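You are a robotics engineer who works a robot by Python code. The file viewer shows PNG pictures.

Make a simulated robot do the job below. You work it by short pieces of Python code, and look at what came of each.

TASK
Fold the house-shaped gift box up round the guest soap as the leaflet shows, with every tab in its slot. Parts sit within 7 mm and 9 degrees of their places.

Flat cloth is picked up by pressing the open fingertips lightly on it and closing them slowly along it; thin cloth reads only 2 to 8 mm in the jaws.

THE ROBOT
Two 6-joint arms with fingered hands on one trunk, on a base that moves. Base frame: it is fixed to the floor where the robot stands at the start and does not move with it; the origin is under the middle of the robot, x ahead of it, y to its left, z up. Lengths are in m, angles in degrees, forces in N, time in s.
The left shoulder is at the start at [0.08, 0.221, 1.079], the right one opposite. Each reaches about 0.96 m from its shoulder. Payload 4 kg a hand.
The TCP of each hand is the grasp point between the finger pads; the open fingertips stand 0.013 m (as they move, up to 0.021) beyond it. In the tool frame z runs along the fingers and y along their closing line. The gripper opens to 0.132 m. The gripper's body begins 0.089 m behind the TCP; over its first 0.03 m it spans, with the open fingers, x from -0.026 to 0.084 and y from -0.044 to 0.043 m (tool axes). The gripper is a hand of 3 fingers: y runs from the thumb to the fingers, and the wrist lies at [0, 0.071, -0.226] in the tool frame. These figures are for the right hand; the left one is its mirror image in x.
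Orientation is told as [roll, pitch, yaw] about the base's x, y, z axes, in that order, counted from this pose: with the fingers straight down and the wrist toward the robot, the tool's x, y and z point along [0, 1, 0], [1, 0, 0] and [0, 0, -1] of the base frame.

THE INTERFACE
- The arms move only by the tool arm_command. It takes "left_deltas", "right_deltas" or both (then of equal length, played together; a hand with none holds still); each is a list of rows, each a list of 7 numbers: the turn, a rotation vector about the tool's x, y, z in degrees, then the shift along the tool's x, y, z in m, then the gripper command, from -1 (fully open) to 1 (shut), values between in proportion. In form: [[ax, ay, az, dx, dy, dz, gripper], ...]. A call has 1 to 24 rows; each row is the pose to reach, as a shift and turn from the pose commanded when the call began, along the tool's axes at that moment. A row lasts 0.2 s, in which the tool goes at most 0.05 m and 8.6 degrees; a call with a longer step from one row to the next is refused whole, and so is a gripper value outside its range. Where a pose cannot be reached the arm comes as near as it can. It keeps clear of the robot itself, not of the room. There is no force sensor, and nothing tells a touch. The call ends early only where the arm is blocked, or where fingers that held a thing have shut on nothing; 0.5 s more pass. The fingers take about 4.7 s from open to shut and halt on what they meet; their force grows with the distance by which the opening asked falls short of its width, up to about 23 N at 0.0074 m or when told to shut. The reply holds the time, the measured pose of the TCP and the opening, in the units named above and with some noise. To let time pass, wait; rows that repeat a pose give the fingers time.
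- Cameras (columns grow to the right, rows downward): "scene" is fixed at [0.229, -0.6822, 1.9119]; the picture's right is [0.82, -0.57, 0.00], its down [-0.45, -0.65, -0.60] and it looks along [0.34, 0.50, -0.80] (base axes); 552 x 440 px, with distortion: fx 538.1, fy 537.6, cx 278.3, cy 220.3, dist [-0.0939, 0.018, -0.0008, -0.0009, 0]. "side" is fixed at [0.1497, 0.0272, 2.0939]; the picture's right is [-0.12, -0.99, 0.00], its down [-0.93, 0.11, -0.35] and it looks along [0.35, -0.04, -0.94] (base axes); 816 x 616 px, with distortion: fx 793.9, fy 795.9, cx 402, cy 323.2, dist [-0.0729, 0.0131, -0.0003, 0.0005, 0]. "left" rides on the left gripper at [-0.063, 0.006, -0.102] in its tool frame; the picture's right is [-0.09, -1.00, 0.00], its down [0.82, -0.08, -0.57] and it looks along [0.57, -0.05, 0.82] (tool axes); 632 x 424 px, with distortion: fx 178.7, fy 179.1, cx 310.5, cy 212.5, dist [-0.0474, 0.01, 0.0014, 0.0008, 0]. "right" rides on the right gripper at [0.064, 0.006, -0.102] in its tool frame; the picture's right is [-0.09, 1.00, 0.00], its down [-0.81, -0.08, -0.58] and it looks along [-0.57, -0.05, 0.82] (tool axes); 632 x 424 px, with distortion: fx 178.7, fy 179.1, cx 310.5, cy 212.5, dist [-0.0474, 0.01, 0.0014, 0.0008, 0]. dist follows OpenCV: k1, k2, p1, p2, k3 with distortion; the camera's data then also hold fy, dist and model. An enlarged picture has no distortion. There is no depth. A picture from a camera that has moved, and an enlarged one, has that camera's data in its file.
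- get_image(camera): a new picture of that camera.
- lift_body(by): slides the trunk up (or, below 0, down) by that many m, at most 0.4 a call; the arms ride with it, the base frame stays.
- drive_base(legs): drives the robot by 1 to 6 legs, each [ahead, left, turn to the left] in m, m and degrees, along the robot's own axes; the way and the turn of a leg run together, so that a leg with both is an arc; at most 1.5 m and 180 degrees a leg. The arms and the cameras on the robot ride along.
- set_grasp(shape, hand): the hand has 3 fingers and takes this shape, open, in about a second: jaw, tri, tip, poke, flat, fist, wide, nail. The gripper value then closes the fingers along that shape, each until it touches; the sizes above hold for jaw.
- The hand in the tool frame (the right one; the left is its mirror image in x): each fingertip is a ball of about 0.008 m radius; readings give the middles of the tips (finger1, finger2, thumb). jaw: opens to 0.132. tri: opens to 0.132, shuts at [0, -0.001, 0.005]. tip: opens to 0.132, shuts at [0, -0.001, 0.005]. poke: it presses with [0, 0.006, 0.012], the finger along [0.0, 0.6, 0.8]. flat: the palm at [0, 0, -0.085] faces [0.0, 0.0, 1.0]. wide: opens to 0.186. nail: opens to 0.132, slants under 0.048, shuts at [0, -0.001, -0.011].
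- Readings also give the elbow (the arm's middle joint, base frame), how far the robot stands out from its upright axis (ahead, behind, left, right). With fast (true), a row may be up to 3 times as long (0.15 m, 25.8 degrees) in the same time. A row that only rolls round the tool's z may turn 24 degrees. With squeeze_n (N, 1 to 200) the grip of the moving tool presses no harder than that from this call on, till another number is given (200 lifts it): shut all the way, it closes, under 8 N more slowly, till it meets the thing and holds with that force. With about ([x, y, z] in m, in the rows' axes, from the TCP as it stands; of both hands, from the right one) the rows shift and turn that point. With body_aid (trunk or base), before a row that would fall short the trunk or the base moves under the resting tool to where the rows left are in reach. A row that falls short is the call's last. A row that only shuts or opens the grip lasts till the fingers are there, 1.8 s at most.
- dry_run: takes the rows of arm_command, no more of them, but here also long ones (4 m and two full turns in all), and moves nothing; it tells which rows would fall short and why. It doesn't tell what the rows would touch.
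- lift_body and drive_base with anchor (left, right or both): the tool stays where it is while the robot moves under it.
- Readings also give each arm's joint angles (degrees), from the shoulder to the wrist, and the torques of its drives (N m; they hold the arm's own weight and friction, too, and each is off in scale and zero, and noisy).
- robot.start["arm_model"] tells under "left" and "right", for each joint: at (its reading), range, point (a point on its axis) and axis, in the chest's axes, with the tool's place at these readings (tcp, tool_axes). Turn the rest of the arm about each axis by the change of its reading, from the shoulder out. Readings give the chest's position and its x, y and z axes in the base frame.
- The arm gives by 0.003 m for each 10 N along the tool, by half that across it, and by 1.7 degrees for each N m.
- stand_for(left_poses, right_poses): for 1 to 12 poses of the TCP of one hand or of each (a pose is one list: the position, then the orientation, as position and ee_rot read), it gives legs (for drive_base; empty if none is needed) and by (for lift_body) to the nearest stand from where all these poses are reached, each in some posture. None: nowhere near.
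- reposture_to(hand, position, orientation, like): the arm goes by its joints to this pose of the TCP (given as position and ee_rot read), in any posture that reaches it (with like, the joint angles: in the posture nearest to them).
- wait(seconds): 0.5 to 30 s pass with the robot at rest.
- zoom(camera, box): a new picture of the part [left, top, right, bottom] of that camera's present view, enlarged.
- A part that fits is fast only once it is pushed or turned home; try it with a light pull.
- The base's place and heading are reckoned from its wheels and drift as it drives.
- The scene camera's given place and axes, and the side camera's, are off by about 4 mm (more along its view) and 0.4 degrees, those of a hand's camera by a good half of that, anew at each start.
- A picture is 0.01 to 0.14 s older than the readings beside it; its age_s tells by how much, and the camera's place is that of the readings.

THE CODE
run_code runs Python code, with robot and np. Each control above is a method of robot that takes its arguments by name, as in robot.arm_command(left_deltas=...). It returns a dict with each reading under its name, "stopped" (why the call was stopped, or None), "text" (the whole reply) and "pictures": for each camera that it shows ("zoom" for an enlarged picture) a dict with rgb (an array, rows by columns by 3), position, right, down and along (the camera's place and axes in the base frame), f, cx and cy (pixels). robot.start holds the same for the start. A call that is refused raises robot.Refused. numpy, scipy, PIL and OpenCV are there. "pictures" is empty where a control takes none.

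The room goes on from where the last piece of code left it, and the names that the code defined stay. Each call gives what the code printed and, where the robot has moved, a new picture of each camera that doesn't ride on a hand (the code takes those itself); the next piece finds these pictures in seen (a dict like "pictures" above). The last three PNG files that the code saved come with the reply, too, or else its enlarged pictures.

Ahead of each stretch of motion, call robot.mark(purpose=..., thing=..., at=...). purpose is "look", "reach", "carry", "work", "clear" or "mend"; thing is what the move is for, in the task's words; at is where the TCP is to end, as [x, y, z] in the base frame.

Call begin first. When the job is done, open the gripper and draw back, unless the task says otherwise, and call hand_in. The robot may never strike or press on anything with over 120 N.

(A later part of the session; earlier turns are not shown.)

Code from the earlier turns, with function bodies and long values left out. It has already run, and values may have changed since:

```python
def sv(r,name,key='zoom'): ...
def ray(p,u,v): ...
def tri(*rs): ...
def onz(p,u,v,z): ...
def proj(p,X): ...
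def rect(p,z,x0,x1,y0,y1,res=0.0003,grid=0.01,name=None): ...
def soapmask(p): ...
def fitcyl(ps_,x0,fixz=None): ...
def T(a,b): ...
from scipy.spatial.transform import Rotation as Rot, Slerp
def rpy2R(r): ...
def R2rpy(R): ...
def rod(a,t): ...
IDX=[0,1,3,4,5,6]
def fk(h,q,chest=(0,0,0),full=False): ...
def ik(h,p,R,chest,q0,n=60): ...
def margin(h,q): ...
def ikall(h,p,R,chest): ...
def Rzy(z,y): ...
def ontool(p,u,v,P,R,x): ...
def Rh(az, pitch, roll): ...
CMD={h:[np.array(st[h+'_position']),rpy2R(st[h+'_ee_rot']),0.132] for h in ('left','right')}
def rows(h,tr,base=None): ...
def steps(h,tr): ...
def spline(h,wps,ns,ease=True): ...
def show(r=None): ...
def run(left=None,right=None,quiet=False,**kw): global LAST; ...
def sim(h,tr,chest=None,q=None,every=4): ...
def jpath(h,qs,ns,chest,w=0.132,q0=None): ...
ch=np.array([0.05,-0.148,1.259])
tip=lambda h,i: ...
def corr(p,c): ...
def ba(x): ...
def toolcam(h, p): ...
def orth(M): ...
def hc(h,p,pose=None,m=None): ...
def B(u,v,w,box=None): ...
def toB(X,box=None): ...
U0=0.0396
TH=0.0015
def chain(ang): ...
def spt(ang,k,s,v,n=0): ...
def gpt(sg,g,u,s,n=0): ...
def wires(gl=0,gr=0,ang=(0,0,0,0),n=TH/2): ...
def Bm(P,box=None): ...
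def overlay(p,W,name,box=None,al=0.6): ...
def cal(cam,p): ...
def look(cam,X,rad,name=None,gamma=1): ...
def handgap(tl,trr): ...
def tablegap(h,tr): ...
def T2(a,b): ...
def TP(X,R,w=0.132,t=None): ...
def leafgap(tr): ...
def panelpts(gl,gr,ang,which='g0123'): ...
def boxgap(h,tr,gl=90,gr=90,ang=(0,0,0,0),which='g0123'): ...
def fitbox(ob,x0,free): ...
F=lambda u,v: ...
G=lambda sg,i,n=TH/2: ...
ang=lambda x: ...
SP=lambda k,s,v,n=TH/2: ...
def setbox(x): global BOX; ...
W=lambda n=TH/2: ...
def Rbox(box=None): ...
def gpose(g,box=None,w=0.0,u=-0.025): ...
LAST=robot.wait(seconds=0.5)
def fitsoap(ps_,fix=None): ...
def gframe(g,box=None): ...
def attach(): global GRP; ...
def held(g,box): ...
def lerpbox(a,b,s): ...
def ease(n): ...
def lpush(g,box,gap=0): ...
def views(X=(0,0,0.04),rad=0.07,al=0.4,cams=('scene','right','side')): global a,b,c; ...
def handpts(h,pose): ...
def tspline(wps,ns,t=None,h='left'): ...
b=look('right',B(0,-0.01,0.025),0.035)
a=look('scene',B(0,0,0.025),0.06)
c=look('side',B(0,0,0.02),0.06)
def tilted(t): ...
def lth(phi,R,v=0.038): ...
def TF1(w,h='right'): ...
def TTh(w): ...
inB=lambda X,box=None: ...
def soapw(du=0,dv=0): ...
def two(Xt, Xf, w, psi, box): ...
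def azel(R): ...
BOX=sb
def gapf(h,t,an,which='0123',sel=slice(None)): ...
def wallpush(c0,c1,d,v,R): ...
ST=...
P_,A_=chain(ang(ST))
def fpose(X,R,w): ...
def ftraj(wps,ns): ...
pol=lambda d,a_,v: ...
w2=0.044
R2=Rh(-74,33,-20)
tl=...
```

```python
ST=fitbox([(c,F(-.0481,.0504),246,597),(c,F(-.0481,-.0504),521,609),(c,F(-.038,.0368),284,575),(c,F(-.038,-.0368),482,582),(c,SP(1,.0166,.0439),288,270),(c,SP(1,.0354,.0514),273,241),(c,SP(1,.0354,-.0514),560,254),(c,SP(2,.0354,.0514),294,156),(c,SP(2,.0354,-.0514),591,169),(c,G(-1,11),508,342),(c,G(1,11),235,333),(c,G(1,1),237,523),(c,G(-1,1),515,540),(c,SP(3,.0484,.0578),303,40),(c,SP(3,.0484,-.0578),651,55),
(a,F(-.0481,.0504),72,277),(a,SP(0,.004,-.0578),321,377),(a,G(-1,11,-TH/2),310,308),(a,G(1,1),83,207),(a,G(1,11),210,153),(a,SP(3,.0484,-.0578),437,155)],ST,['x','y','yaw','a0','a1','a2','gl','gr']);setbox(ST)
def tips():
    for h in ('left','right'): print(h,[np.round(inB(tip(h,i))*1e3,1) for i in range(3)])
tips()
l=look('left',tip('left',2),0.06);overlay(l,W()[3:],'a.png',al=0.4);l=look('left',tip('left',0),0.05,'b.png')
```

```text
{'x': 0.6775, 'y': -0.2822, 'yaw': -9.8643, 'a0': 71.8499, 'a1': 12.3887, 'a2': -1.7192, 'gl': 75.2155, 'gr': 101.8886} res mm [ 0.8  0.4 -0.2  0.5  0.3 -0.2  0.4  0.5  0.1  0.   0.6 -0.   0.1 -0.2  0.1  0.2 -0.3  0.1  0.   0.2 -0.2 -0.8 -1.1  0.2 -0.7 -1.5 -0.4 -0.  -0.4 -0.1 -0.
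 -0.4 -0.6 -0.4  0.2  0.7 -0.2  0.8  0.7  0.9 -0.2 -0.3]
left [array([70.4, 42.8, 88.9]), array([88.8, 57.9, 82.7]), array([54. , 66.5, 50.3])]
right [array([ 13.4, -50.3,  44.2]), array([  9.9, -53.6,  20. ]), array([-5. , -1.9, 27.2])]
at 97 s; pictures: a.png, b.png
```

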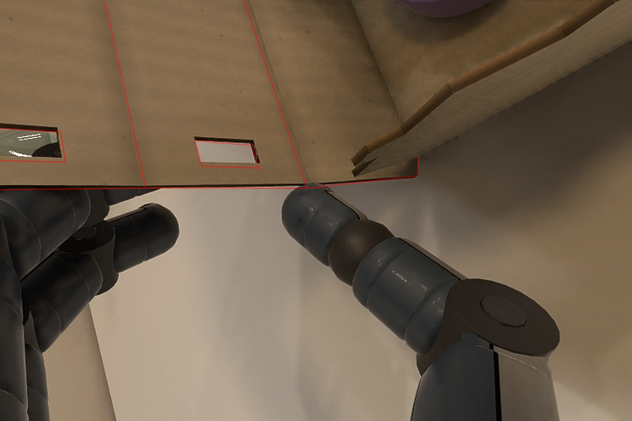

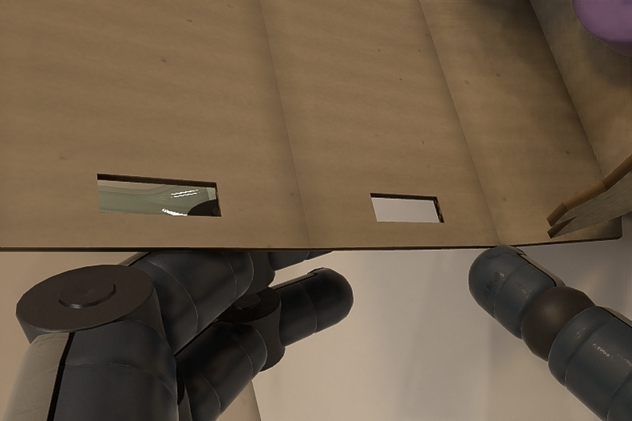

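```python
w2=0.047
def settle(h,t,rest=(48,0,0,0),lim=(90.3,50,80,50),sel=slice(0,26),x0=None):
    # quasi-static strip angles pushed by the fingers from outside
    from scipy.optimize import minimize
    a_,r=handpts(h,t);X=np.array([inB(x) for x in a_[sel]]);r=r[sel];dv=np.maximum(np.abs(X[:,1])-.0578,0);m=dv<r;X=X[m][:,[0,2]];r=np.sqrt(r[m]**2-dv[m]**2)+TH/2
    def con(an):
        P,A=chain(an);out=[]
        for x,rr in zip(X,r):
            out.append(max(-(x-P[k])@[-np.sin(A[k]),np.cos(A[k])] for k in range(4))-rr)
        return np.array(out)*1e3
    s=minimize(lambda an:np.sum((an-np.array(rest))**2)/100,x0 or [85,20,0,0],constraints=[dict(type='ineq',fun=con)],bounds=[(0,l) for l in lim],method='SLSQP');return np.round(s.x,1)
def K(an,s_,Xt,psi,vf=0.033):
    Xt=np.array(Xt);t=two(Xt,spt(an,1,s_,vf,-0.009),w2,psi,BOX);return [Bm(Xt)-t[1]@TTh(w2),t[1],w2]
Ks=[K([76,12,0,0],0.036,[0.042,0.0735,0.038],24,0.040),K([83,14,0,0],0.036,[0.031,0.068,0.035],20,0.038),K([87,17,0,0],0.036,[0.025,0.0578,0.033],18),K([90,27,0,0],0.038,[0.019,0.0578,0.032],16),K([90,50,0,0],0.044,[0.008,0.0578,0.027],14)]
for t in Ks:
    q,e=ik('left',t[0],t[1],ch,LAST['left_joint angles']);print(azel(t[1]),settle('left',t),np.round(inB(t[0]+t[1]@TF1(w2,'left')),4),leafgap([t]),tablegap('left',[t]),np.round(q[IDX]),round(e,4))
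print(settle('left',[CMD['left'][0],CMD['left'][1],0.032]))
thR=CMD['right'][0]+CMD['right'][1]@TTh(0.036)
Rhold2=Rbox()@Rh(2,6.5,85);wr=0.040
tR=TP(thR,Rhold2,wr,TTh(wr));print(inB(tR[0]+Rhold2@TF1(wr)),'cam',inB(tR[0]+Rhold2@[0.064,0.006,-0.102]),boxgap('right',[tR,CMD['right']],92,92,[90,50,3,1],'23'),handgap(Ks,[tR]));sim('right',[tR])
```

```text
[-87.  38. -22.] [74.5 13.2  1.5  0. ] [0.0633 0.0377 0.0881] [71] [29] [ -14.   50.   47.   18. -106.  -53.] 0.0
[-88.  32. -22.] [81.9 15.   0.   0. ] [0.0508 0.0371 0.0888] [70] [26] [ -13.   47.   50.   24. -105.  -56.] 0.0
[-88.  26. -21.] [86. 17.  0.  0.] [0.043  0.0319 0.09  ] [72] [24] [ -12.   44.   53.   29. -103.  -57.] 0.0
[-87.  24. -16.] [90.3 24.1  0.   0. ] [0.0308 0.0321 0.0907] [78] [22] [ -12.   40.   60.   29. -102.  -60.] 0.0
[-86.  22.  -9.] [90.3 48.   0.   0. ] [0.0117 0.0325 0.0869] [88] [14] [-12.  34.  68.  29. -99. -63.] 0.0
[71.3 14.3  4.5  0. ]
[ 0.     -0.0575  0.0444] cam [-0.1015 -0.0344  0.1061] [25 15] [72 62 50 47 43]
0 [ 0.665 -0.311  0.83 ] [ -3. -11. 104.  69. -31.  20.] wrist [ 0.434 -0.35   0.862] elbow [ 0.091 -0.371  0.885]
right margin 43.1 err 0.0 max dq 24.5
at 97 s; pictures: none, as the robot has not moved
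```

```python
tl=spline('left',[Ks[0],Ks[1],Ks[2]],[5,3,5])
for t in tl:t[2]=w2
trr=spline('right',[tR],[10])
sl=Slerp([0,1],Rot.from_matrix([CMD['right'][1],Rhold2]))
trr=[TP(thR,sl(s_).as_matrix(),wr,TTh(wr)) for s_ in ease(10)]
print([np.round(inB(p+R@TTh(w)),3) for p,R,w in tl[::2]])
robot.mark(purpose='work',thing='back wall and gables of the gift box',at=tl[-1][0].tolist())
run(left=tl,right=trr)
ST.update(a0=86,a1=17,a2=0,gl=92,gr=92);views((0.02,0,0.05),0.075);tips()
```

```text
[array([0.049, 0.069, 0.041]), array([0.047, 0.072, 0.039]), array([0.042, 0.073, 0.038]), array([0.034, 0.07 , 0.036]), array([0.028, 0.066, 0.034]), array([0.025, 0.061, 0.033]), array([0.025, 0.058, 0.033])]
left p [ 0.7257 -0.2393  0.8601] err mm [ 1.5 -0.6 -1.5] rot err [ 0.  -0.1  0.4] w 0.0472 
   q [-12.5, 43.0, 0.0, 54.9, 29.0, -103.6, -56.0] tq [0.64, 21.04, 0.0, 7.42, 0.73, -0.21, 0.06] 
   tips [[-0.012, 0.0306, 0.0057], [0.0115, 0.0309, 0.0043], [-0.0002, -0.0331, 0.0035]]
right p [ 0.6644 -0.3108  0.8323] err mm [-0.5  0.4  1.9] rot err [ 0.3 -0.1 -0.1] w 0.0413 
   q [-3.4, -11.8, 0.0, 104.9, 69.2, -31.1, 20.1] tq [-0.27, 1.4, -0.56, 3.69, -0.19, -0.55, 0.51] 
   tips [[0.0118, 0.028, 0.0056], [-0.012, 0.0287, 0.0045], [0.0004, -0.0293, 0.0042]]
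t 100.0 chest [0.0508, -0.1474, 1.2596] stopped None
left [array([42.6, 31.7, 88.8]), array([63.1, 41. , 81.9]), array([24.4, 58.4, 32.6])]
right [array([  0.6, -57.3,  44.1]), array([ -3.1, -60.2,  20.7]), array([-4.6, -1.4, 28. ])]
at 100 s; pictures: scene, side, a.png, b.png, c.png
```

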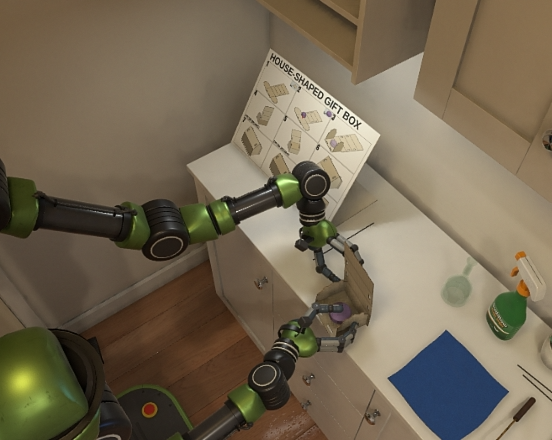

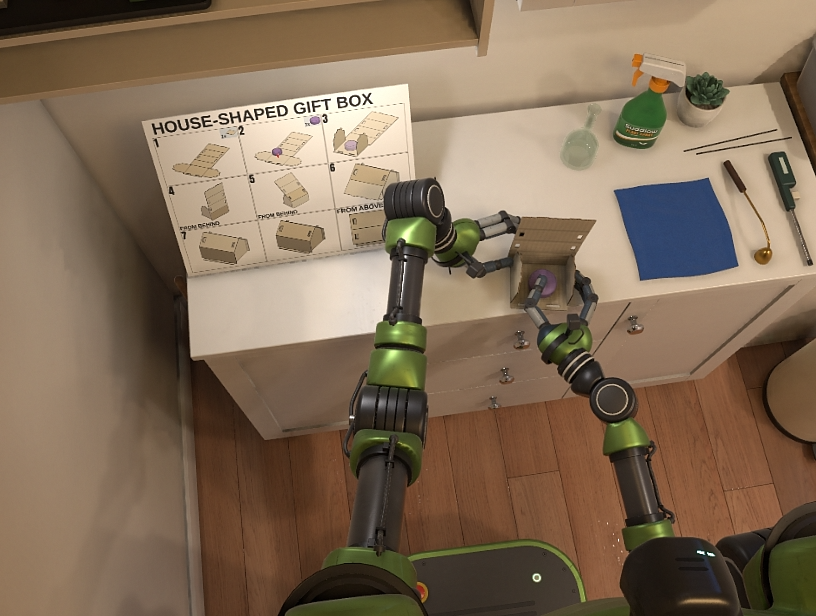

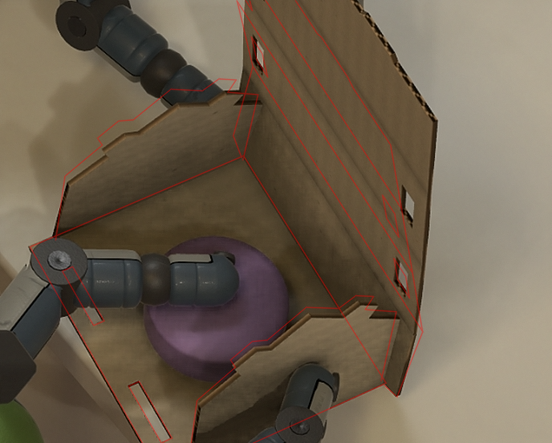

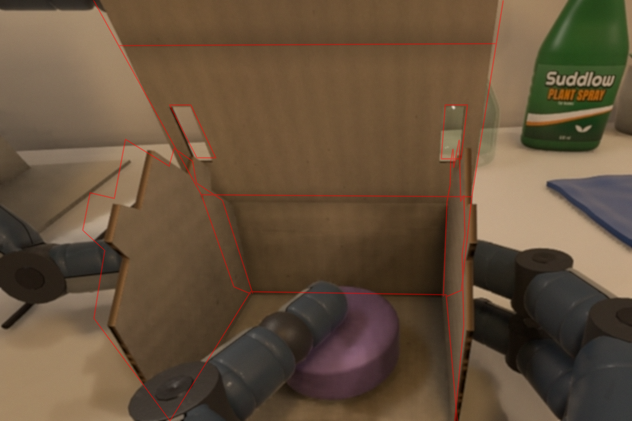

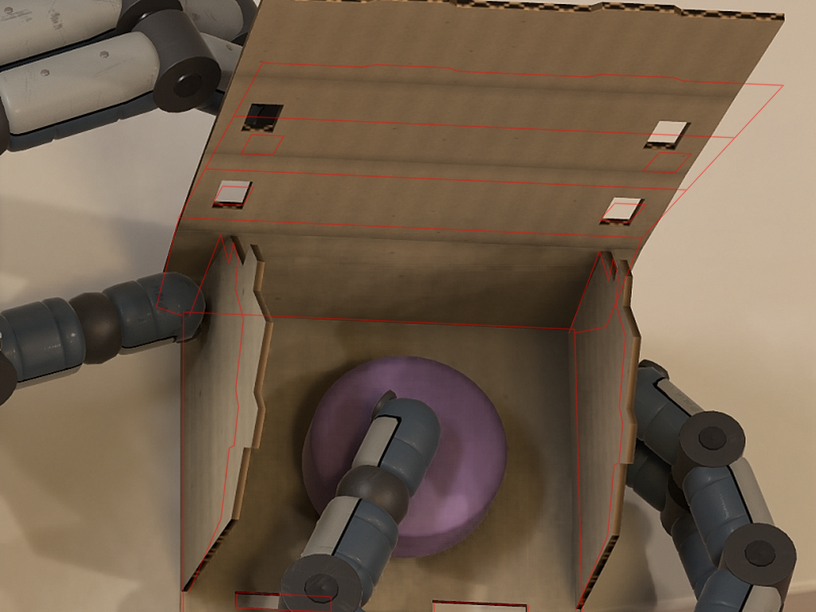

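```python
ST=fitbox([(c,F(-.038,.0368),235,592),(c,F(-.038,-.0368),527,604),(c,SP(1,.0354,.0514),220,181),(c,SP(1,.0354,-.0514),644,199),(c,SP(2,.0354,.0514),252,103),(c,SP(2,.0354,-.0514),690,122),(c,G(-1,11),603,252),(c,G(1,11),236,237),(c,G(1,1),239,520),(c,G(-1,1),615,536),(c,SP(3,.0484,-.0578),783,21),(c,G(1,0),189,591),(c,G(-1,0),577,607),(c,G(1,6),271,321),(c,G(-1,6),634,336),
(a,F(-.0481,.0504),28,246),(a,SP(0,.004,-.0578),398,396),(a,G(-1,11,-TH/2),399,317),(a,SP(3,.0484,-.0578),433,123),
(b,G(1,6),152,152),(b,G(1,1),114,328),(b,SP(1,.0354,.0514),171,106),(b,SP(1,.0354,-.0514),467,106)],ST,['x','y','yaw','a0','a1','a2','gl','gr']);setbox(ST);tips()
l=look('left',B(0.035,0.055,0.06),0.05);overlay(l,W(-TH/2)[2:],'a.png',al=0.4)
l=look('right',B(0.035,0.048,0.07),0.025,'b.png');l=look('right',B(0.035,-0.048,0.07),0.025,'c.png')
```

```text
{'x': 0.6773, 'y': -0.2821, 'yaw': -9.6705, 'a0': 84.0203, 'a1': 18.3175, 'a2': -6.7412, 'gl': 97.406, 'gr': 90.3812} res mm [ 0.4  0.3  0.2  0.3  0.3 -0.4 -0.  -0.6 -0.3  1.1  0.   0.9  0.2 -0.3  0.4 -0.   0.1  0.1 -0.5 -0.2 -0.3 -0.3 -0.1  0.6 -0.3  0.6  0.7  0.5  0.   0.1  0.3
  0.3 -0.5 -0.1  0.3  0.2  0.3 -0.4  0.1 -2.8 -0.7 -2.   0.1 -0.8 -0.5 -0.9]
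left [array([42.9, 31.4, 88.8]), array([63.4, 40.7, 81.9]), array([24.8, 58.2, 32.6])]
right [array([  0.6, -57.4,  44.1]), array([ -3.1, -60.3,  20.7]), array([-4.4, -1.5, 28. ])]
at 100 s; pictures: a.png, b.png, c.png
```

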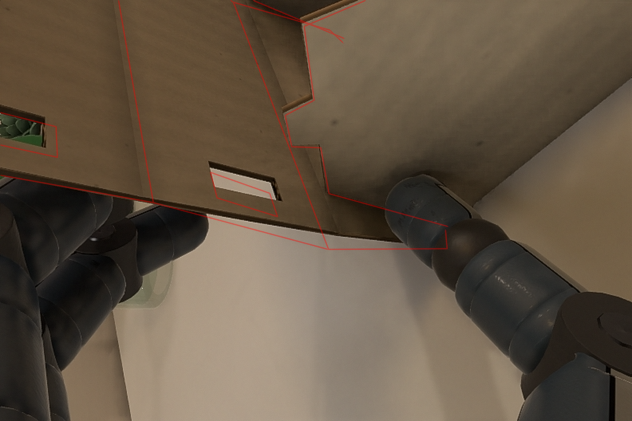

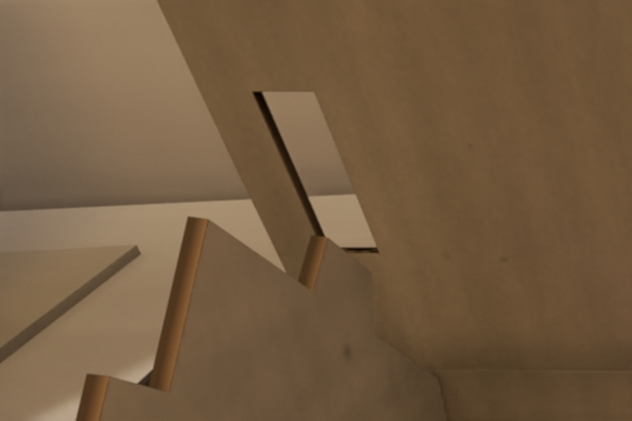

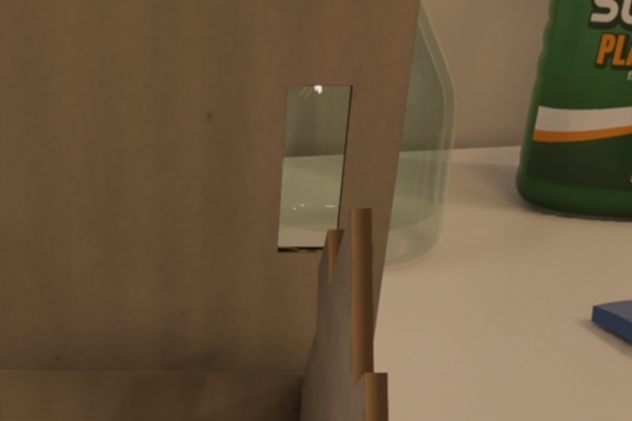

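```python
VT=0.0605
K3=K([90,27,0,0],0.040,[0.019,VT,0.034],16)
tl=spline('left',[K3],[8])
Rhold3=Rbox()@Rh(2,6.5,82)
sl=Slerp([0,1],Rot.from_matrix([CMD['right'][1],Rhold3]))
trr=[TP(thR,sl(s_).as_matrix(),wr,TTh(wr)) for s_ in ease(6)]
print(settle('left',K3,rest=(77,0,0,0)))
robot.mark(purpose='work',thing='roof of the gift box',at=Ks[4][0].tolist())
run(left=tl,right=trr)
ST.update(a0=90,a1=27,a2=0,gl=92,gr=91.5);tips()
a=look('left',B(0.02,0.055,0.06),0.05);overlay(a,W(-TH/2)[2:],'a.png',al=0.4)
b=look('right',B(0.02,0.0,0.06),0.05);overlay(b,W(),'b.png',al=0.3);c=look('side',B(0.0,0,0.06),0.07);overlay(c,W(),'c.png',al=0.3)
```

```text
[90.3 24.9  0.   0. ]
left p [ 0.715  -0.2358  0.8622] err mm [ 0.2 -0.3 -1.4] rot err [0.1 0.3 0.6] w 0.0472 
   q [-12.9, 39.0, 0.0, 63.1, 26.6, -103.1, -58.4] tq [0.66, 20.03, -0.27, 7.34, 0.83, -0.38, -0.18] 
   tips [[-0.012, 0.0306, 0.0057], [0.0115, 0.0309, 0.0043], [-0.0002, -0.0331, 0.0035]]
right p [ 0.6641 -0.3106  0.8345] err mm [-1.   0.4  2.6] rot err [ 0.5 -0.   0.1] w 0.0409 
   q [-3.4, -11.8, 0.0, 105.7, 65.0, -32.3, 22.0] tq [0.49, 1.72, -0.77, 4.02, -0.38, -0.23, 0.41] 
   tips [[0.0118, 0.028, 0.0056], [-0.012, 0.0287, 0.0045], [0.0004, -0.0293, 0.0042]]
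t 102.2 chest [0.0508, -0.1472, 1.2596] stopped None
left [array([29.5, 32.1, 90.5]), array([50.9, 40.8, 86.1]), array([18.4, 61.2, 33.6])]
right [array([  1.1, -56.4,  47. ]), array([ -2.5, -60.6,  23.8]), array([-4.4, -1.5, 28. ])]
at 102 s; pictures: scene, side, a.png, b.png, c.png
```

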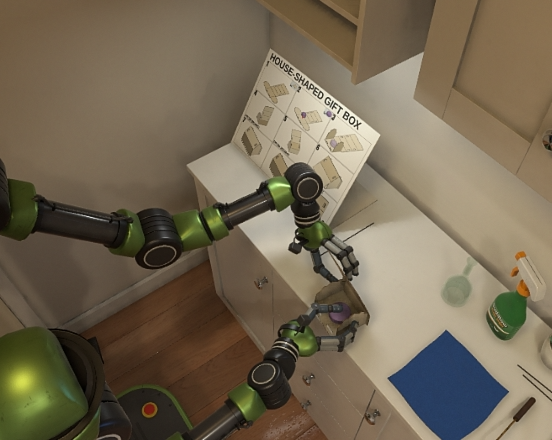

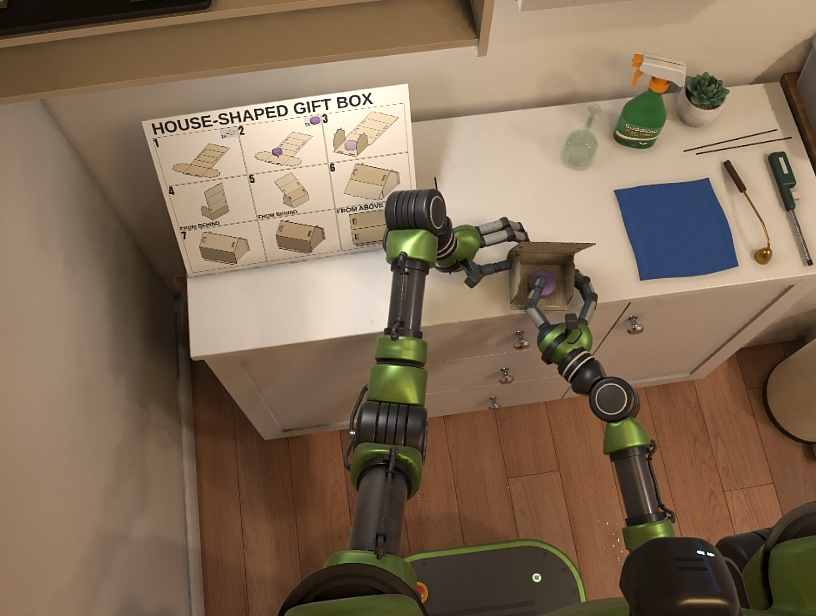

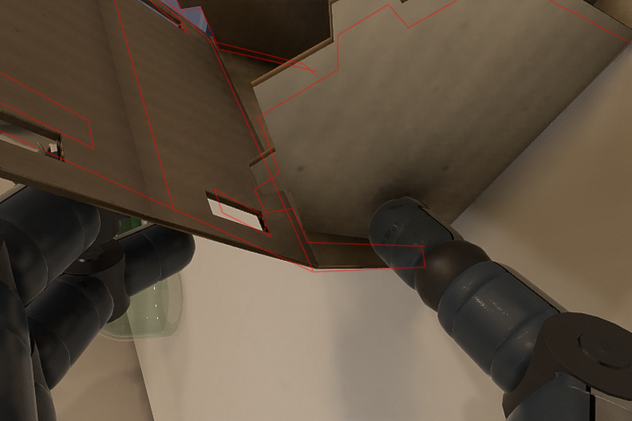

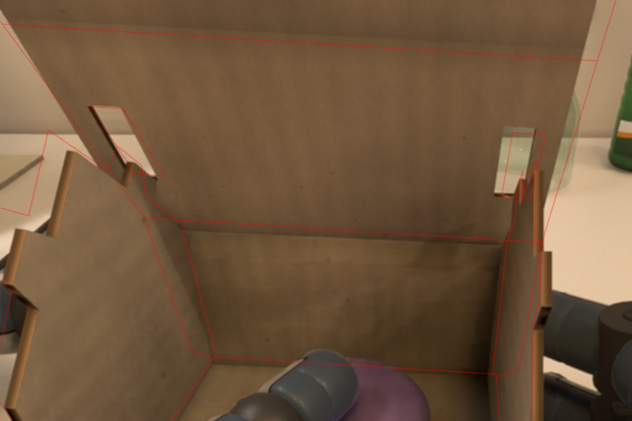

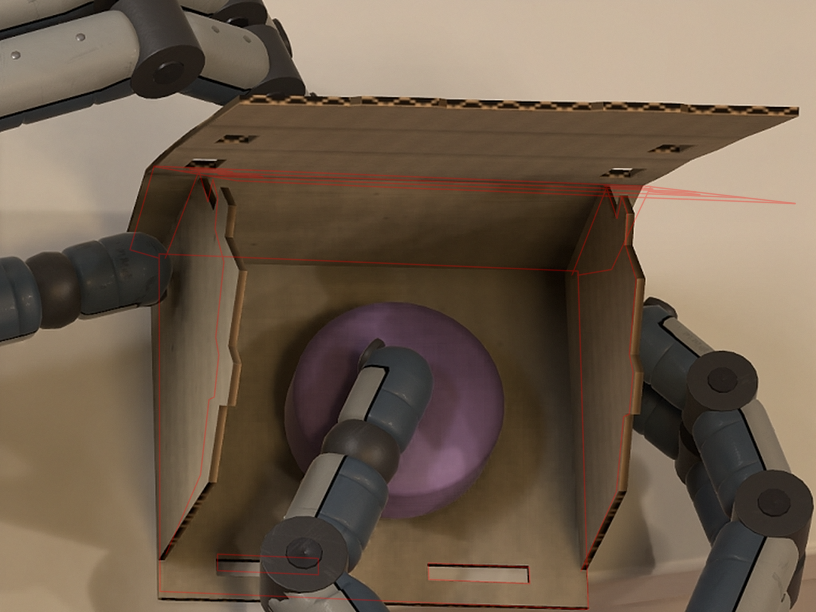

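```python
ST=fitbox([(c,F(-.0481,.0504),159,597),(c,F(-.0481,-.0504),589,607),(c,F(-.038,.0368),216,561),(c,F(-.038,-.0368),528,567),(c,G(-1,11),604,186),(c,G(1,11),206,178),(c,G(1,1),217,483),(c,G(-1,1),622,492),(c,SP(3,.0484,-.0578),798,116),(c,SP(3,.0484,.0578),239,104),(c,G(1,0),166,558),(c,G(-1,0),583,568),(c,G(1,6),247,271),(c,G(-1,6),638,280),(c,SP(2,.0354,.0514),227,135),(c,SP(1,.0354,-.0514),645,169),
(b,G(1,6),76,153),(b,SP(1,.0354,.0514),89,106),(b,SP(1,.0354,-.0514),536,129),(b,F(.0385,.049),213,363),(b,F(.0385,-.049),490,374),(a,G(1,6,-TH/2),253,87),(a,SP(1,.0354,.0439),205,190),(a,SP(1,.0166,.0514),271,233)],ST,['x','y','yaw','a0','a1','a2','gl','gr']);setbox(ST);tips()
VT=0.0608
Kr=K([86,11,0,0],0.037,[0.024,VT,0.034],18)
tl=spline('left',[Kr],[6])
thR=thR+[0,0,-0.0008]
robot.mark(purpose='mend',thing='left gable of the gift box',at=Kr[0].tolist())
run(left=tl,right=[TP(thR,Rhold3,wr,TTh(wr))])
ST.update(a0=87,a1=6,a2=0,gl=92);tips()
a=look('left',B(0.02,0.055,0.06),0.05);overlay(a,W(-TH/2)[2:],'a.png',al=0.4)
b=look('right',B(0.02,0.0,0.06),0.05);overlay(b,W(),'b.png',al=0.3);c=look('side',B(0.0,0,0.06),0.07);overlay(c,W(),'c.png',al=0.3)
```

```text
{'x': 0.6766, 'y': -0.2814, 'yaw': -8.5627, 'a0': 88.3801, 'a1': 24.4257, 'a2': -3.0781, 'gl': 96.5664, 'gr': 90.5943} res mm [ 0.6  0.3  0.1  0.4  0.5 -0.3  0.4  0.1 -0.   0.2  0.9  0.1  0.2 -0.1 -0.4 -0.1 -0.  -0.   0.1 -0.2  0.2  0.7 -0.4  0.6  0.6 -0.1  0.3 -0.4 -0.   0.8  0.8
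  0.5 -0.1 -3.  -0.3 -1.7  0.9 -1.  -0.7 -0.6 -0.5  0.4  0.2  0.9  1.7  0.8  0.6  1.3]
left [array([31. , 31. , 90.5]), array([52.6, 39.3, 86.1]), array([20.5, 60.3, 33.6])]
right [array([  0.9, -57. ,  47. ]), array([ -2.8, -61. ,  23.8]), array([-3.6, -1.9, 28. ])]
left p [ 0.7254 -0.2338  0.861 ] err mm [1.1 1.3 0.2] rot err [-0.   0.2  0.1] w 0.0468 
   q [-12.5, 46.6, 0.0, 49.1, 28.3, -106.8, -53.7] tq [1.26, 21.9, -0.16, 7.8, 0.46, -0.2, 0.08] 
   tips [[-0.012, 0.0306, 0.0057], [0.0115, 0.0309, 0.0043], [-0.0002, -0.0331, 0.0035]]
right p [ 0.6643 -0.3102  0.8343] err mm [-0.8  0.8  3.2] rot err [ 0.5 -0.   0.2] w 0.0404 
   q [-3.4, -11.7, 0.0, 105.5, 65.2, -32.4, 21.7] tq [1.45, 1.61, -0.62, 2.86, -0.41, -0.02, 0.46] 
   tips [[0.0118, 0.028, 0.0056], [-0.012, 0.0287, 0.0045], [0.0004, -0.0293, 0.0042]]
t 103.9 chest [0.0516, -0.1486, 1.2592] stopped None
left [array([46.9, 32.9, 86.9]), array([66.7, 42.3, 78.3]), array([23.3, 61.4, 33.7])]
right [array([  0.9, -57. ,  46.2]), array([ -2.8, -61. ,  23. ]), array([-3.6, -1.9, 27.2])]
at 104 s; pictures: scene, side, a.png, b.png, c.png
```

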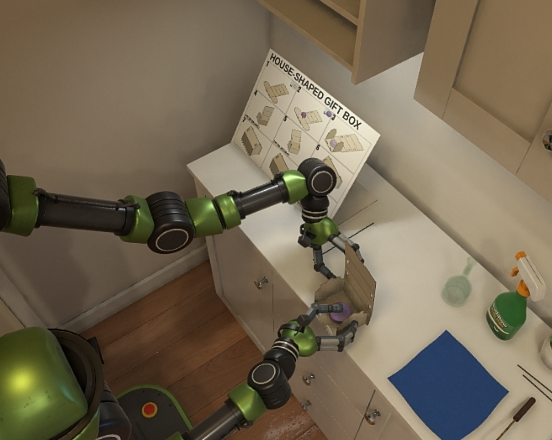

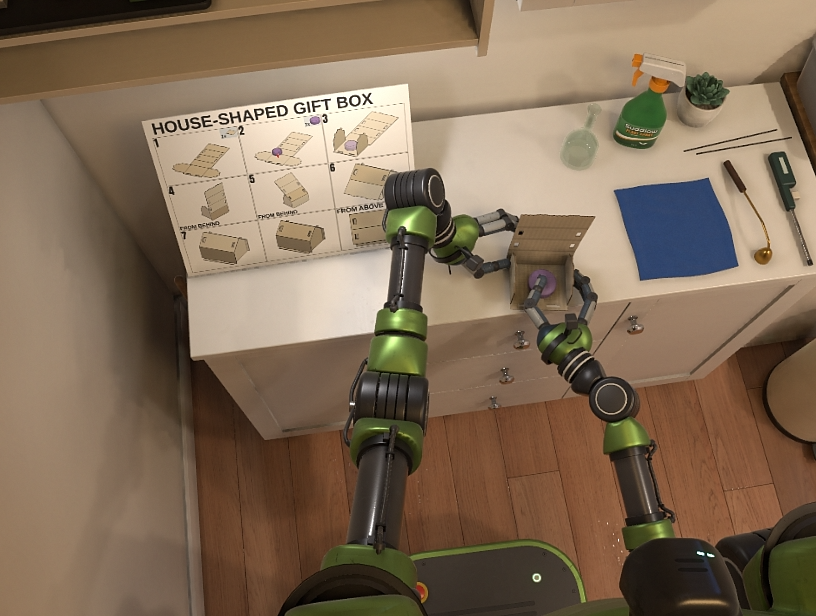

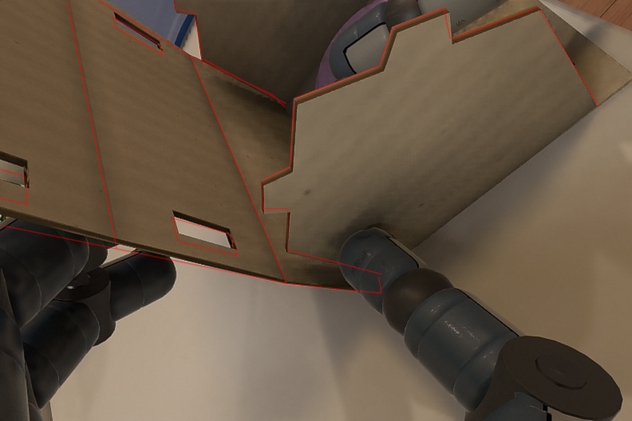

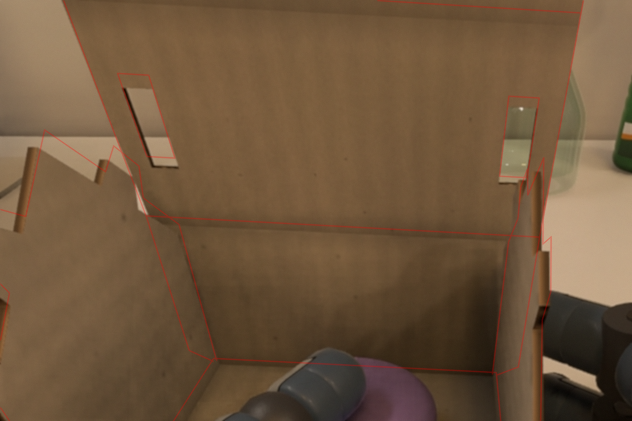

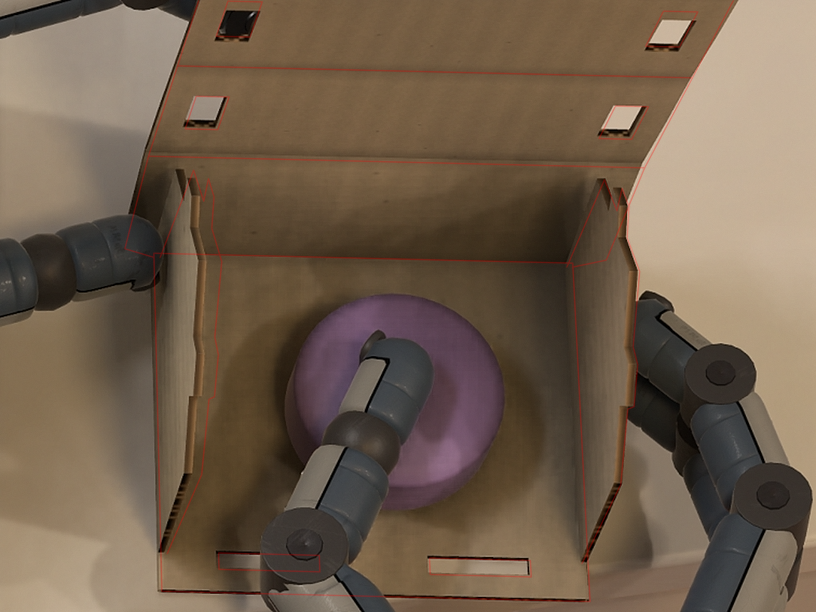

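```python
VT=0.0599
tl=spline('left',[K([86,12,0,0],0.037,[0.024,VT,0.034],18),K([90,33,0,0],0.041,[0.017,VT,0.033],16)],[2,8])
robot.mark(purpose='work',thing='roof of the gift box',at=Ks[4][0].tolist())
run(left=tl)
ST.update(a0=90,a1=28,a2=0,gl=92,gr=91);tips()
a=look('left',B(0.02,0.055,0.06),0.04,'a.png')
b=look('right',B(0.02,0.0,0.06),0.05,'b.png');c=look('side',B(0.02,0,0.06),0.055);overlay(c,W(),'c.png',al=0.3)
```

```text
left p [ 0.712  -0.2329  0.8633] err mm [2.3 1.1 0.2] rot err [-0.2 -0.   0.4] w 0.0475 
   q [-12.8, 35.9, 0.0, 68.0, 26.9, -101.6, -57.9] tq [0.39, 18.51, -0.28, 7.58, 1.02, -0.36, -0.23] 
   tips [[-0.0118, 0.0317, 0.0053], [0.0115, 0.0309, 0.0043], [-0.0002, -0.0331, 0.0035]]
right p [ 0.6643 -0.3102  0.8343] err mm [-0.8  0.8  3.2] rot err [ 0.5 -0.   0.2] w 0.0394 
   q [-3.4, -11.7, 0.0, 105.6, 65.2, -32.4, 21.7] tq [1.2, 2.27, -0.7, 3.06, -0.4, -0.05, 0.52] 
   tips [[0.0118, 0.028, 0.0056], [-0.012, 0.0287, 0.0045], [0.0003, -0.0287, 0.0045]]
t 106.3 chest [0.0517, -0.1485, 1.2592] stopped None
left [array([25.3, 32.1, 91.3]), array([46.5, 40.7, 86.8]), array([16.5, 60.6, 32.5])]
right [array([  0.9, -57. ,  46.2]), array([ -2.8, -61. ,  23. ]), array([-3.3, -2.5, 27.2])]
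at 106 s; pictures: scene, side, a.png, b.png, c.png
```

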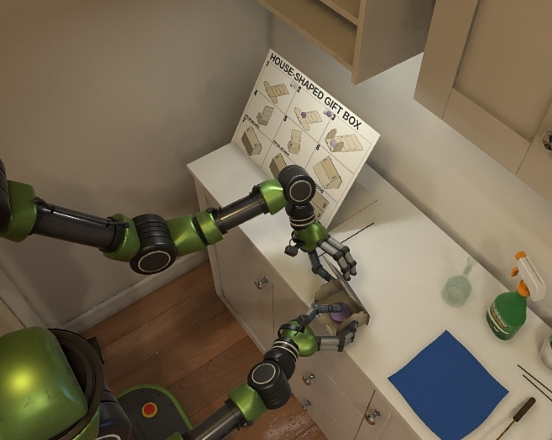

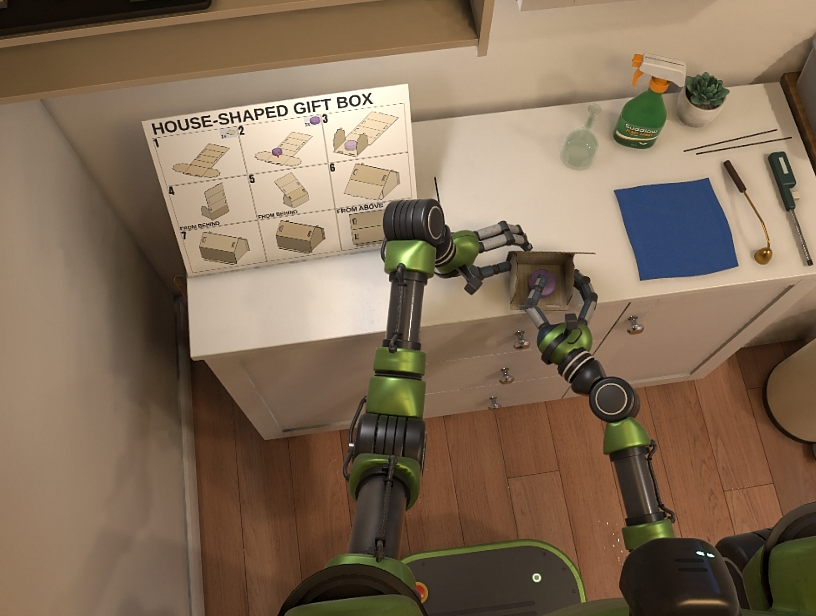

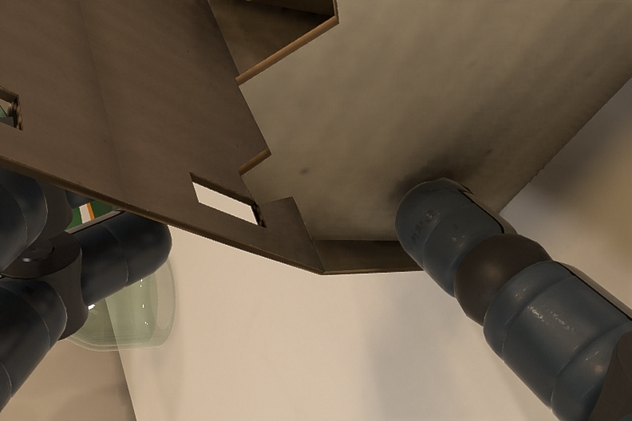

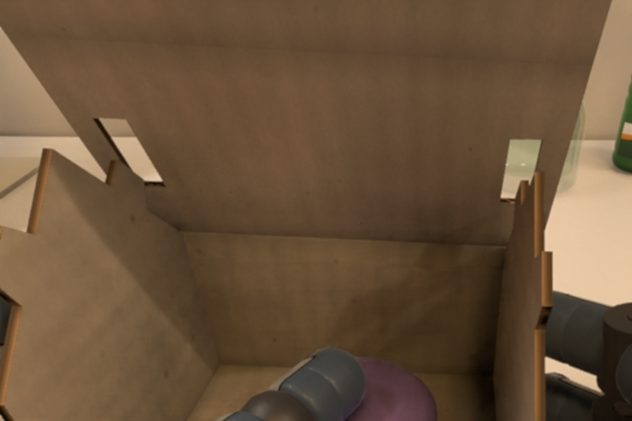

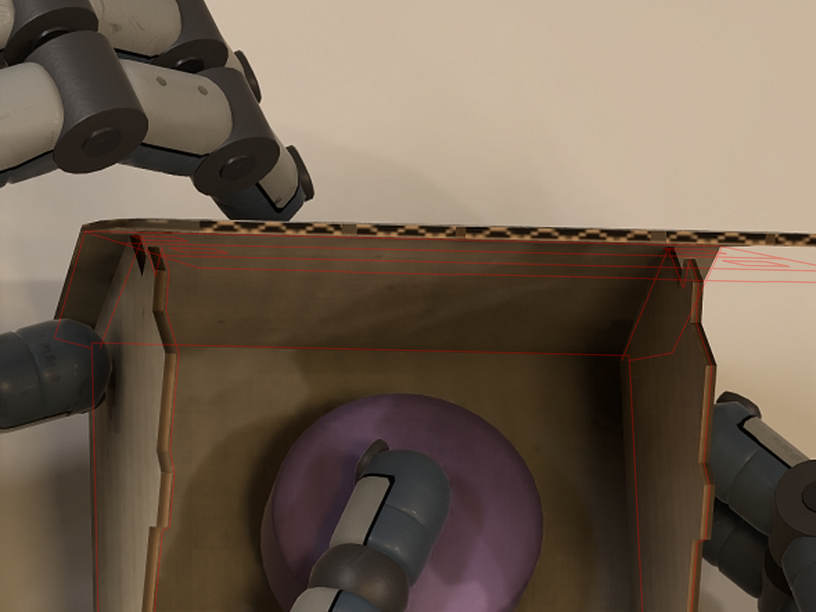

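```python
K5=K([90,52,0,0],0.043,[0.007,VT+0.0003,0.0265],14)
tl=spline('left',[K([90,42,0,0],0.042,[0.012,VT+0.0002,0.030],15),K5],[4,5])
print(tablegap('left',tl))
run(left=tl)
ST.update(a0=90,a1=47,a2=-2,gl=92,gr=91);tips()
a=look('left',B(0.02,0.055,0.06),0.04,'a.png')
b=look('right',B(0.02,0.0,0.06),0.05,'b.png');c=look('scene',B(0.0,0,0.06),0.07);overlay(c,W(),'c.png',al=0.3)
```

```text
[23 22 21 20 19 18 17 16 16]
left p [ 0.6996 -0.2327  0.8585] err mm [ 1.5 -0.6  1.5] rot err [0.1 0.  0.3] w 0.0475 
   q [-12.7, 33.4, 0.0, 71.1, 26.7, -100.6, -60.8] tq [0.48, 16.42, -0.19, 7.29, 0.63, -0.8, -0.33] 
   tips [[-0.0118, 0.0317, 0.0053], [0.0115, 0.0309, 0.0043], [-0.0002, -0.0331, 0.0035]]
right p [ 0.6645 -0.3105  0.8343] err mm [-0.6  0.5  3.2] rot err [ 0.5 -0.   0.2] w 0.0408 
   q [-3.4, -11.7, 0.0, 105.5, 65.2, -32.4, 21.7] tq [1.14, 1.63, -0.7, 2.92, -0.4, -0.18, 0.54] 
   tips [[0.0118, 0.028, 0.0056], [-0.012, 0.0287, 0.0045], [-0.0001, -0.0286, 0.0041]]
t 108.6 chest [0.0518, -0.1487, 1.2592] stopped None
left [array([11.6, 32.3, 85.1]), array([33.2, 40.3, 81.6]), array([ 6.5, 60.9, 26. ])]
right [array([  0.9, -57. ,  46.2]), array([ -2.8, -61. ,  23. ]), array([-3.7, -2.6, 26.8])]
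at 109 s; pictures: scene, side, a.png, b.png, c.png
```

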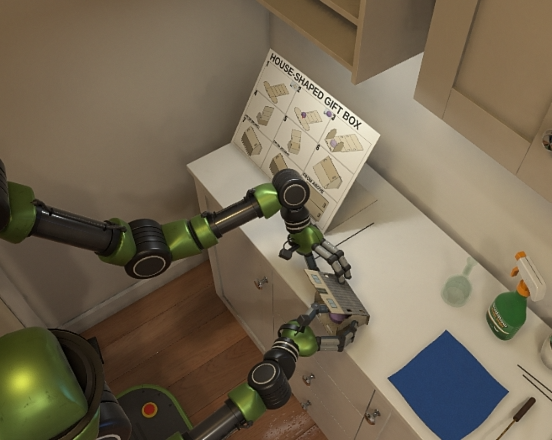

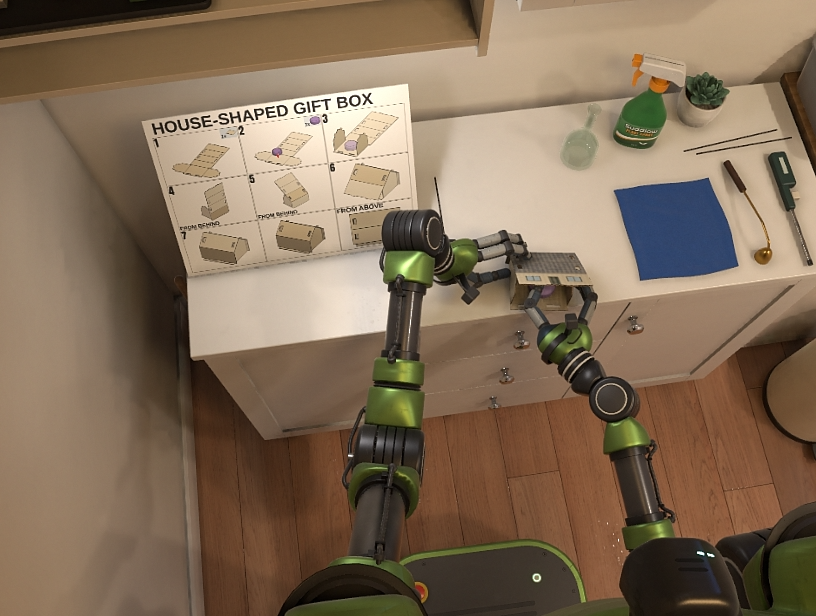

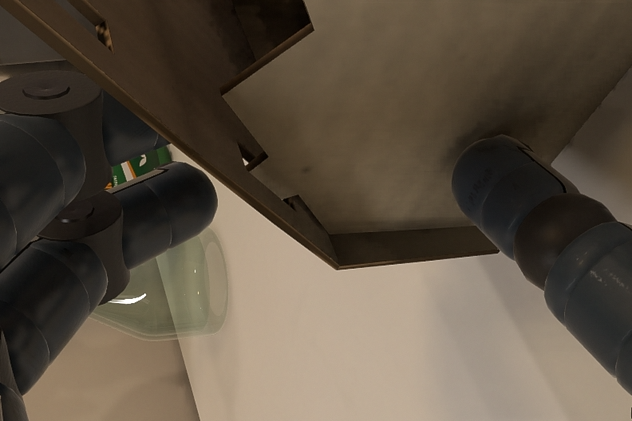

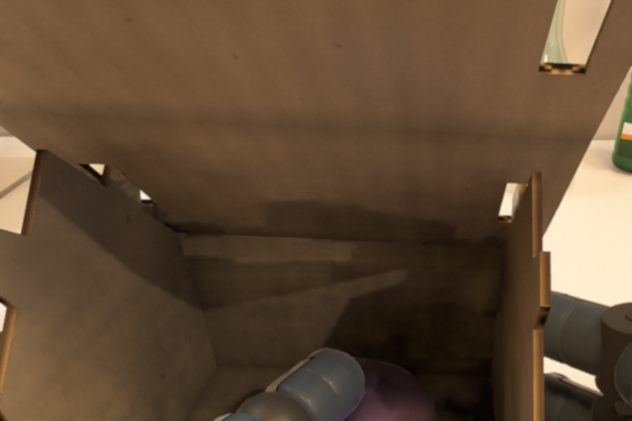

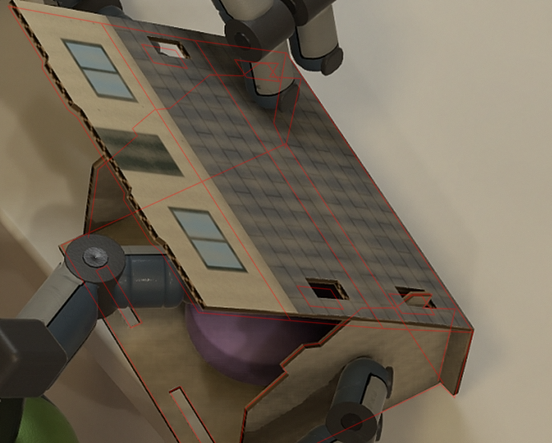

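```python
dn=Rbox()@np.array([-0.0022,0,-0.0036])
tl=[[K5[0]+dn*s_,K5[1],w2] for s_ in (0.3,0.7,1)]
run(left=tl)
ST.update(a0=90,a1=50,a2=-2,gl=91,gr=91);tips()
a=look('left',B(0.02,0.055,0.06),0.04,'a.png')
b=look('right',B(0.0,0.0,0.04),0.06,'b.png',gamma=0.7);c=look('scene',B(0.01,0,0.06),0.06,'c.png')
```

```text
left p [ 0.6985 -0.2324  0.8558] err mm [ 2.6 -0.6  2.4] rot err [-0.  -0.   0.2] w 0.0478 
   q [-12.7, 32.9, 0.0, 71.5, 26.7, -100.4, -60.8] tq [-0.17, 14.77, -0.12, 5.68, 0.46, -0.95, -0.43] 
   tips [[-0.0121, 0.0333, 0.0053], [0.0115, 0.0309, 0.0043], [0.0003, -0.0314, 0.0045]]
right p [ 0.6644 -0.3104  0.8343] err mm [-0.7  0.6  3.2] rot err [ 0.5 -0.   0.2] w 0.0408 
   q [-3.4, -11.7, 0.0, 105.5, 65.3, -32.4, 21.7] tq [0.86, 2.03, -0.61, 3.05, -0.39, -0.2, 0.53] 
   tips [[0.0118, 0.028, 0.0056], [-0.012, 0.0287, 0.0045], [-0.0001, -0.0286, 0.0041]]
t 109.6 chest [0.0517, -0.1485, 1.2592] stopped None
left [array([ 9.5, 31.6, 83. ]), array([31. , 40.3, 78. ]), array([ 5.4, 59.5, 23.5])]
right [array([  0.9, -57. ,  46.2]), array([ -2.8, -61. ,  23. ]), array([-3.7, -2.6, 26.8])]
at 110 s; pictures: scene, side, a.png, b.png, c.png
```

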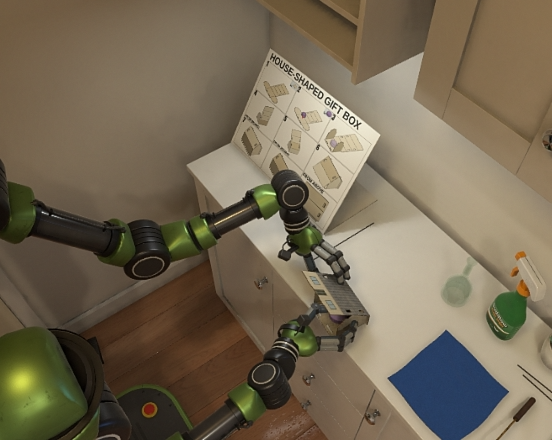

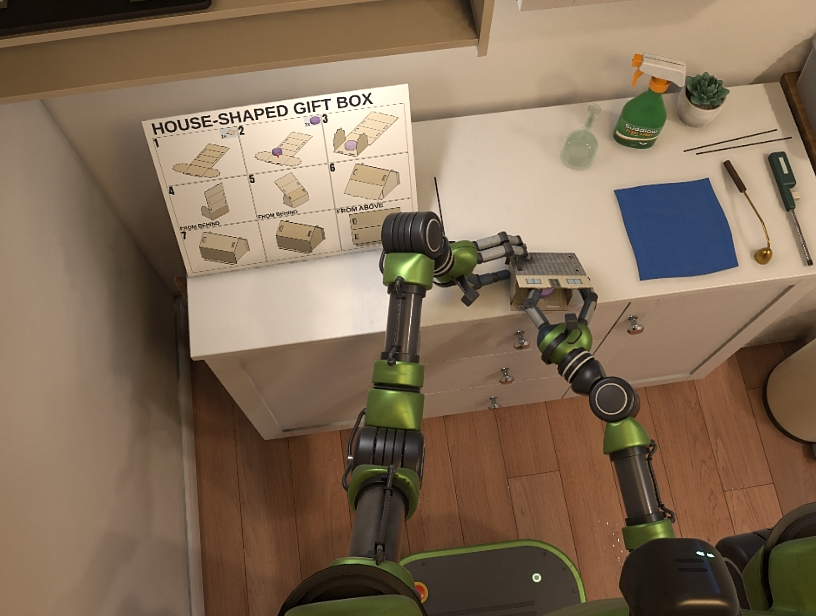

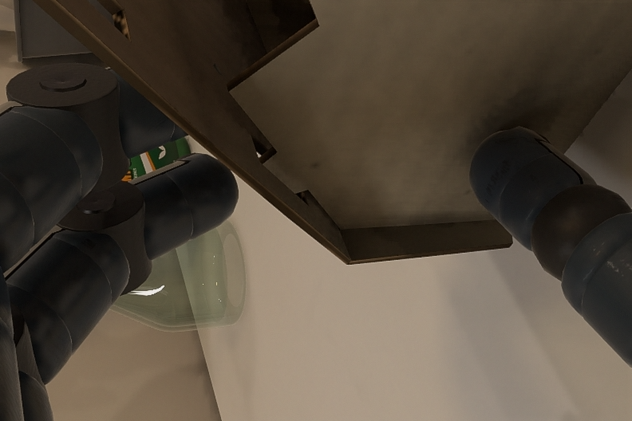

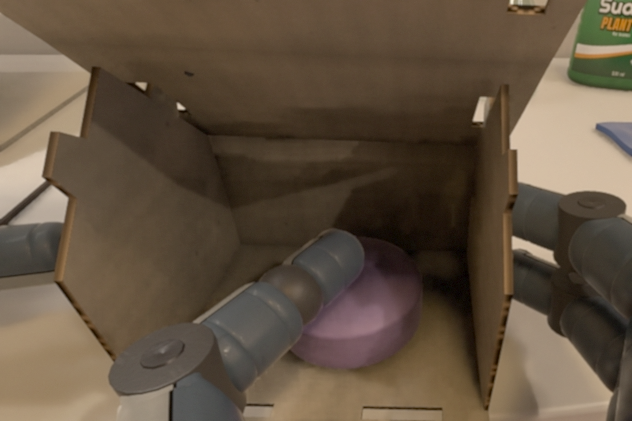

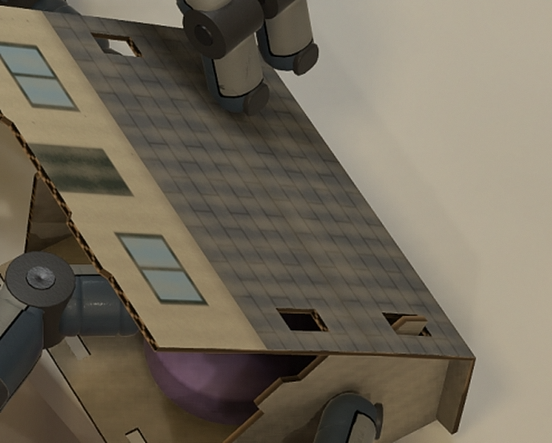

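```python
def actual(h): return [np.array(LAST[h+'_position']),rpy2R(LAST[h+'_ee_rot'])]
c=look('side',B(-0.01,0,0.03),0.06,gamma=0.7);overlay(c,W()+soapw(),'c.png',al=0.35)
a=look('scene',B(-0.01,0,0.05),0.075,gamma=0.7);overlay(a,W()+soapw(),'a.png',al=0.35)
b=hc('right',look('right',B(-0.01,0.0,0.02),0.065,gamma=0.7),actual('right'));overlay(b,W()[:8]+soapw(),'b.png',al=0.35)
```

```text
at 110 s; pictures: c.png, a.png, b.png
```

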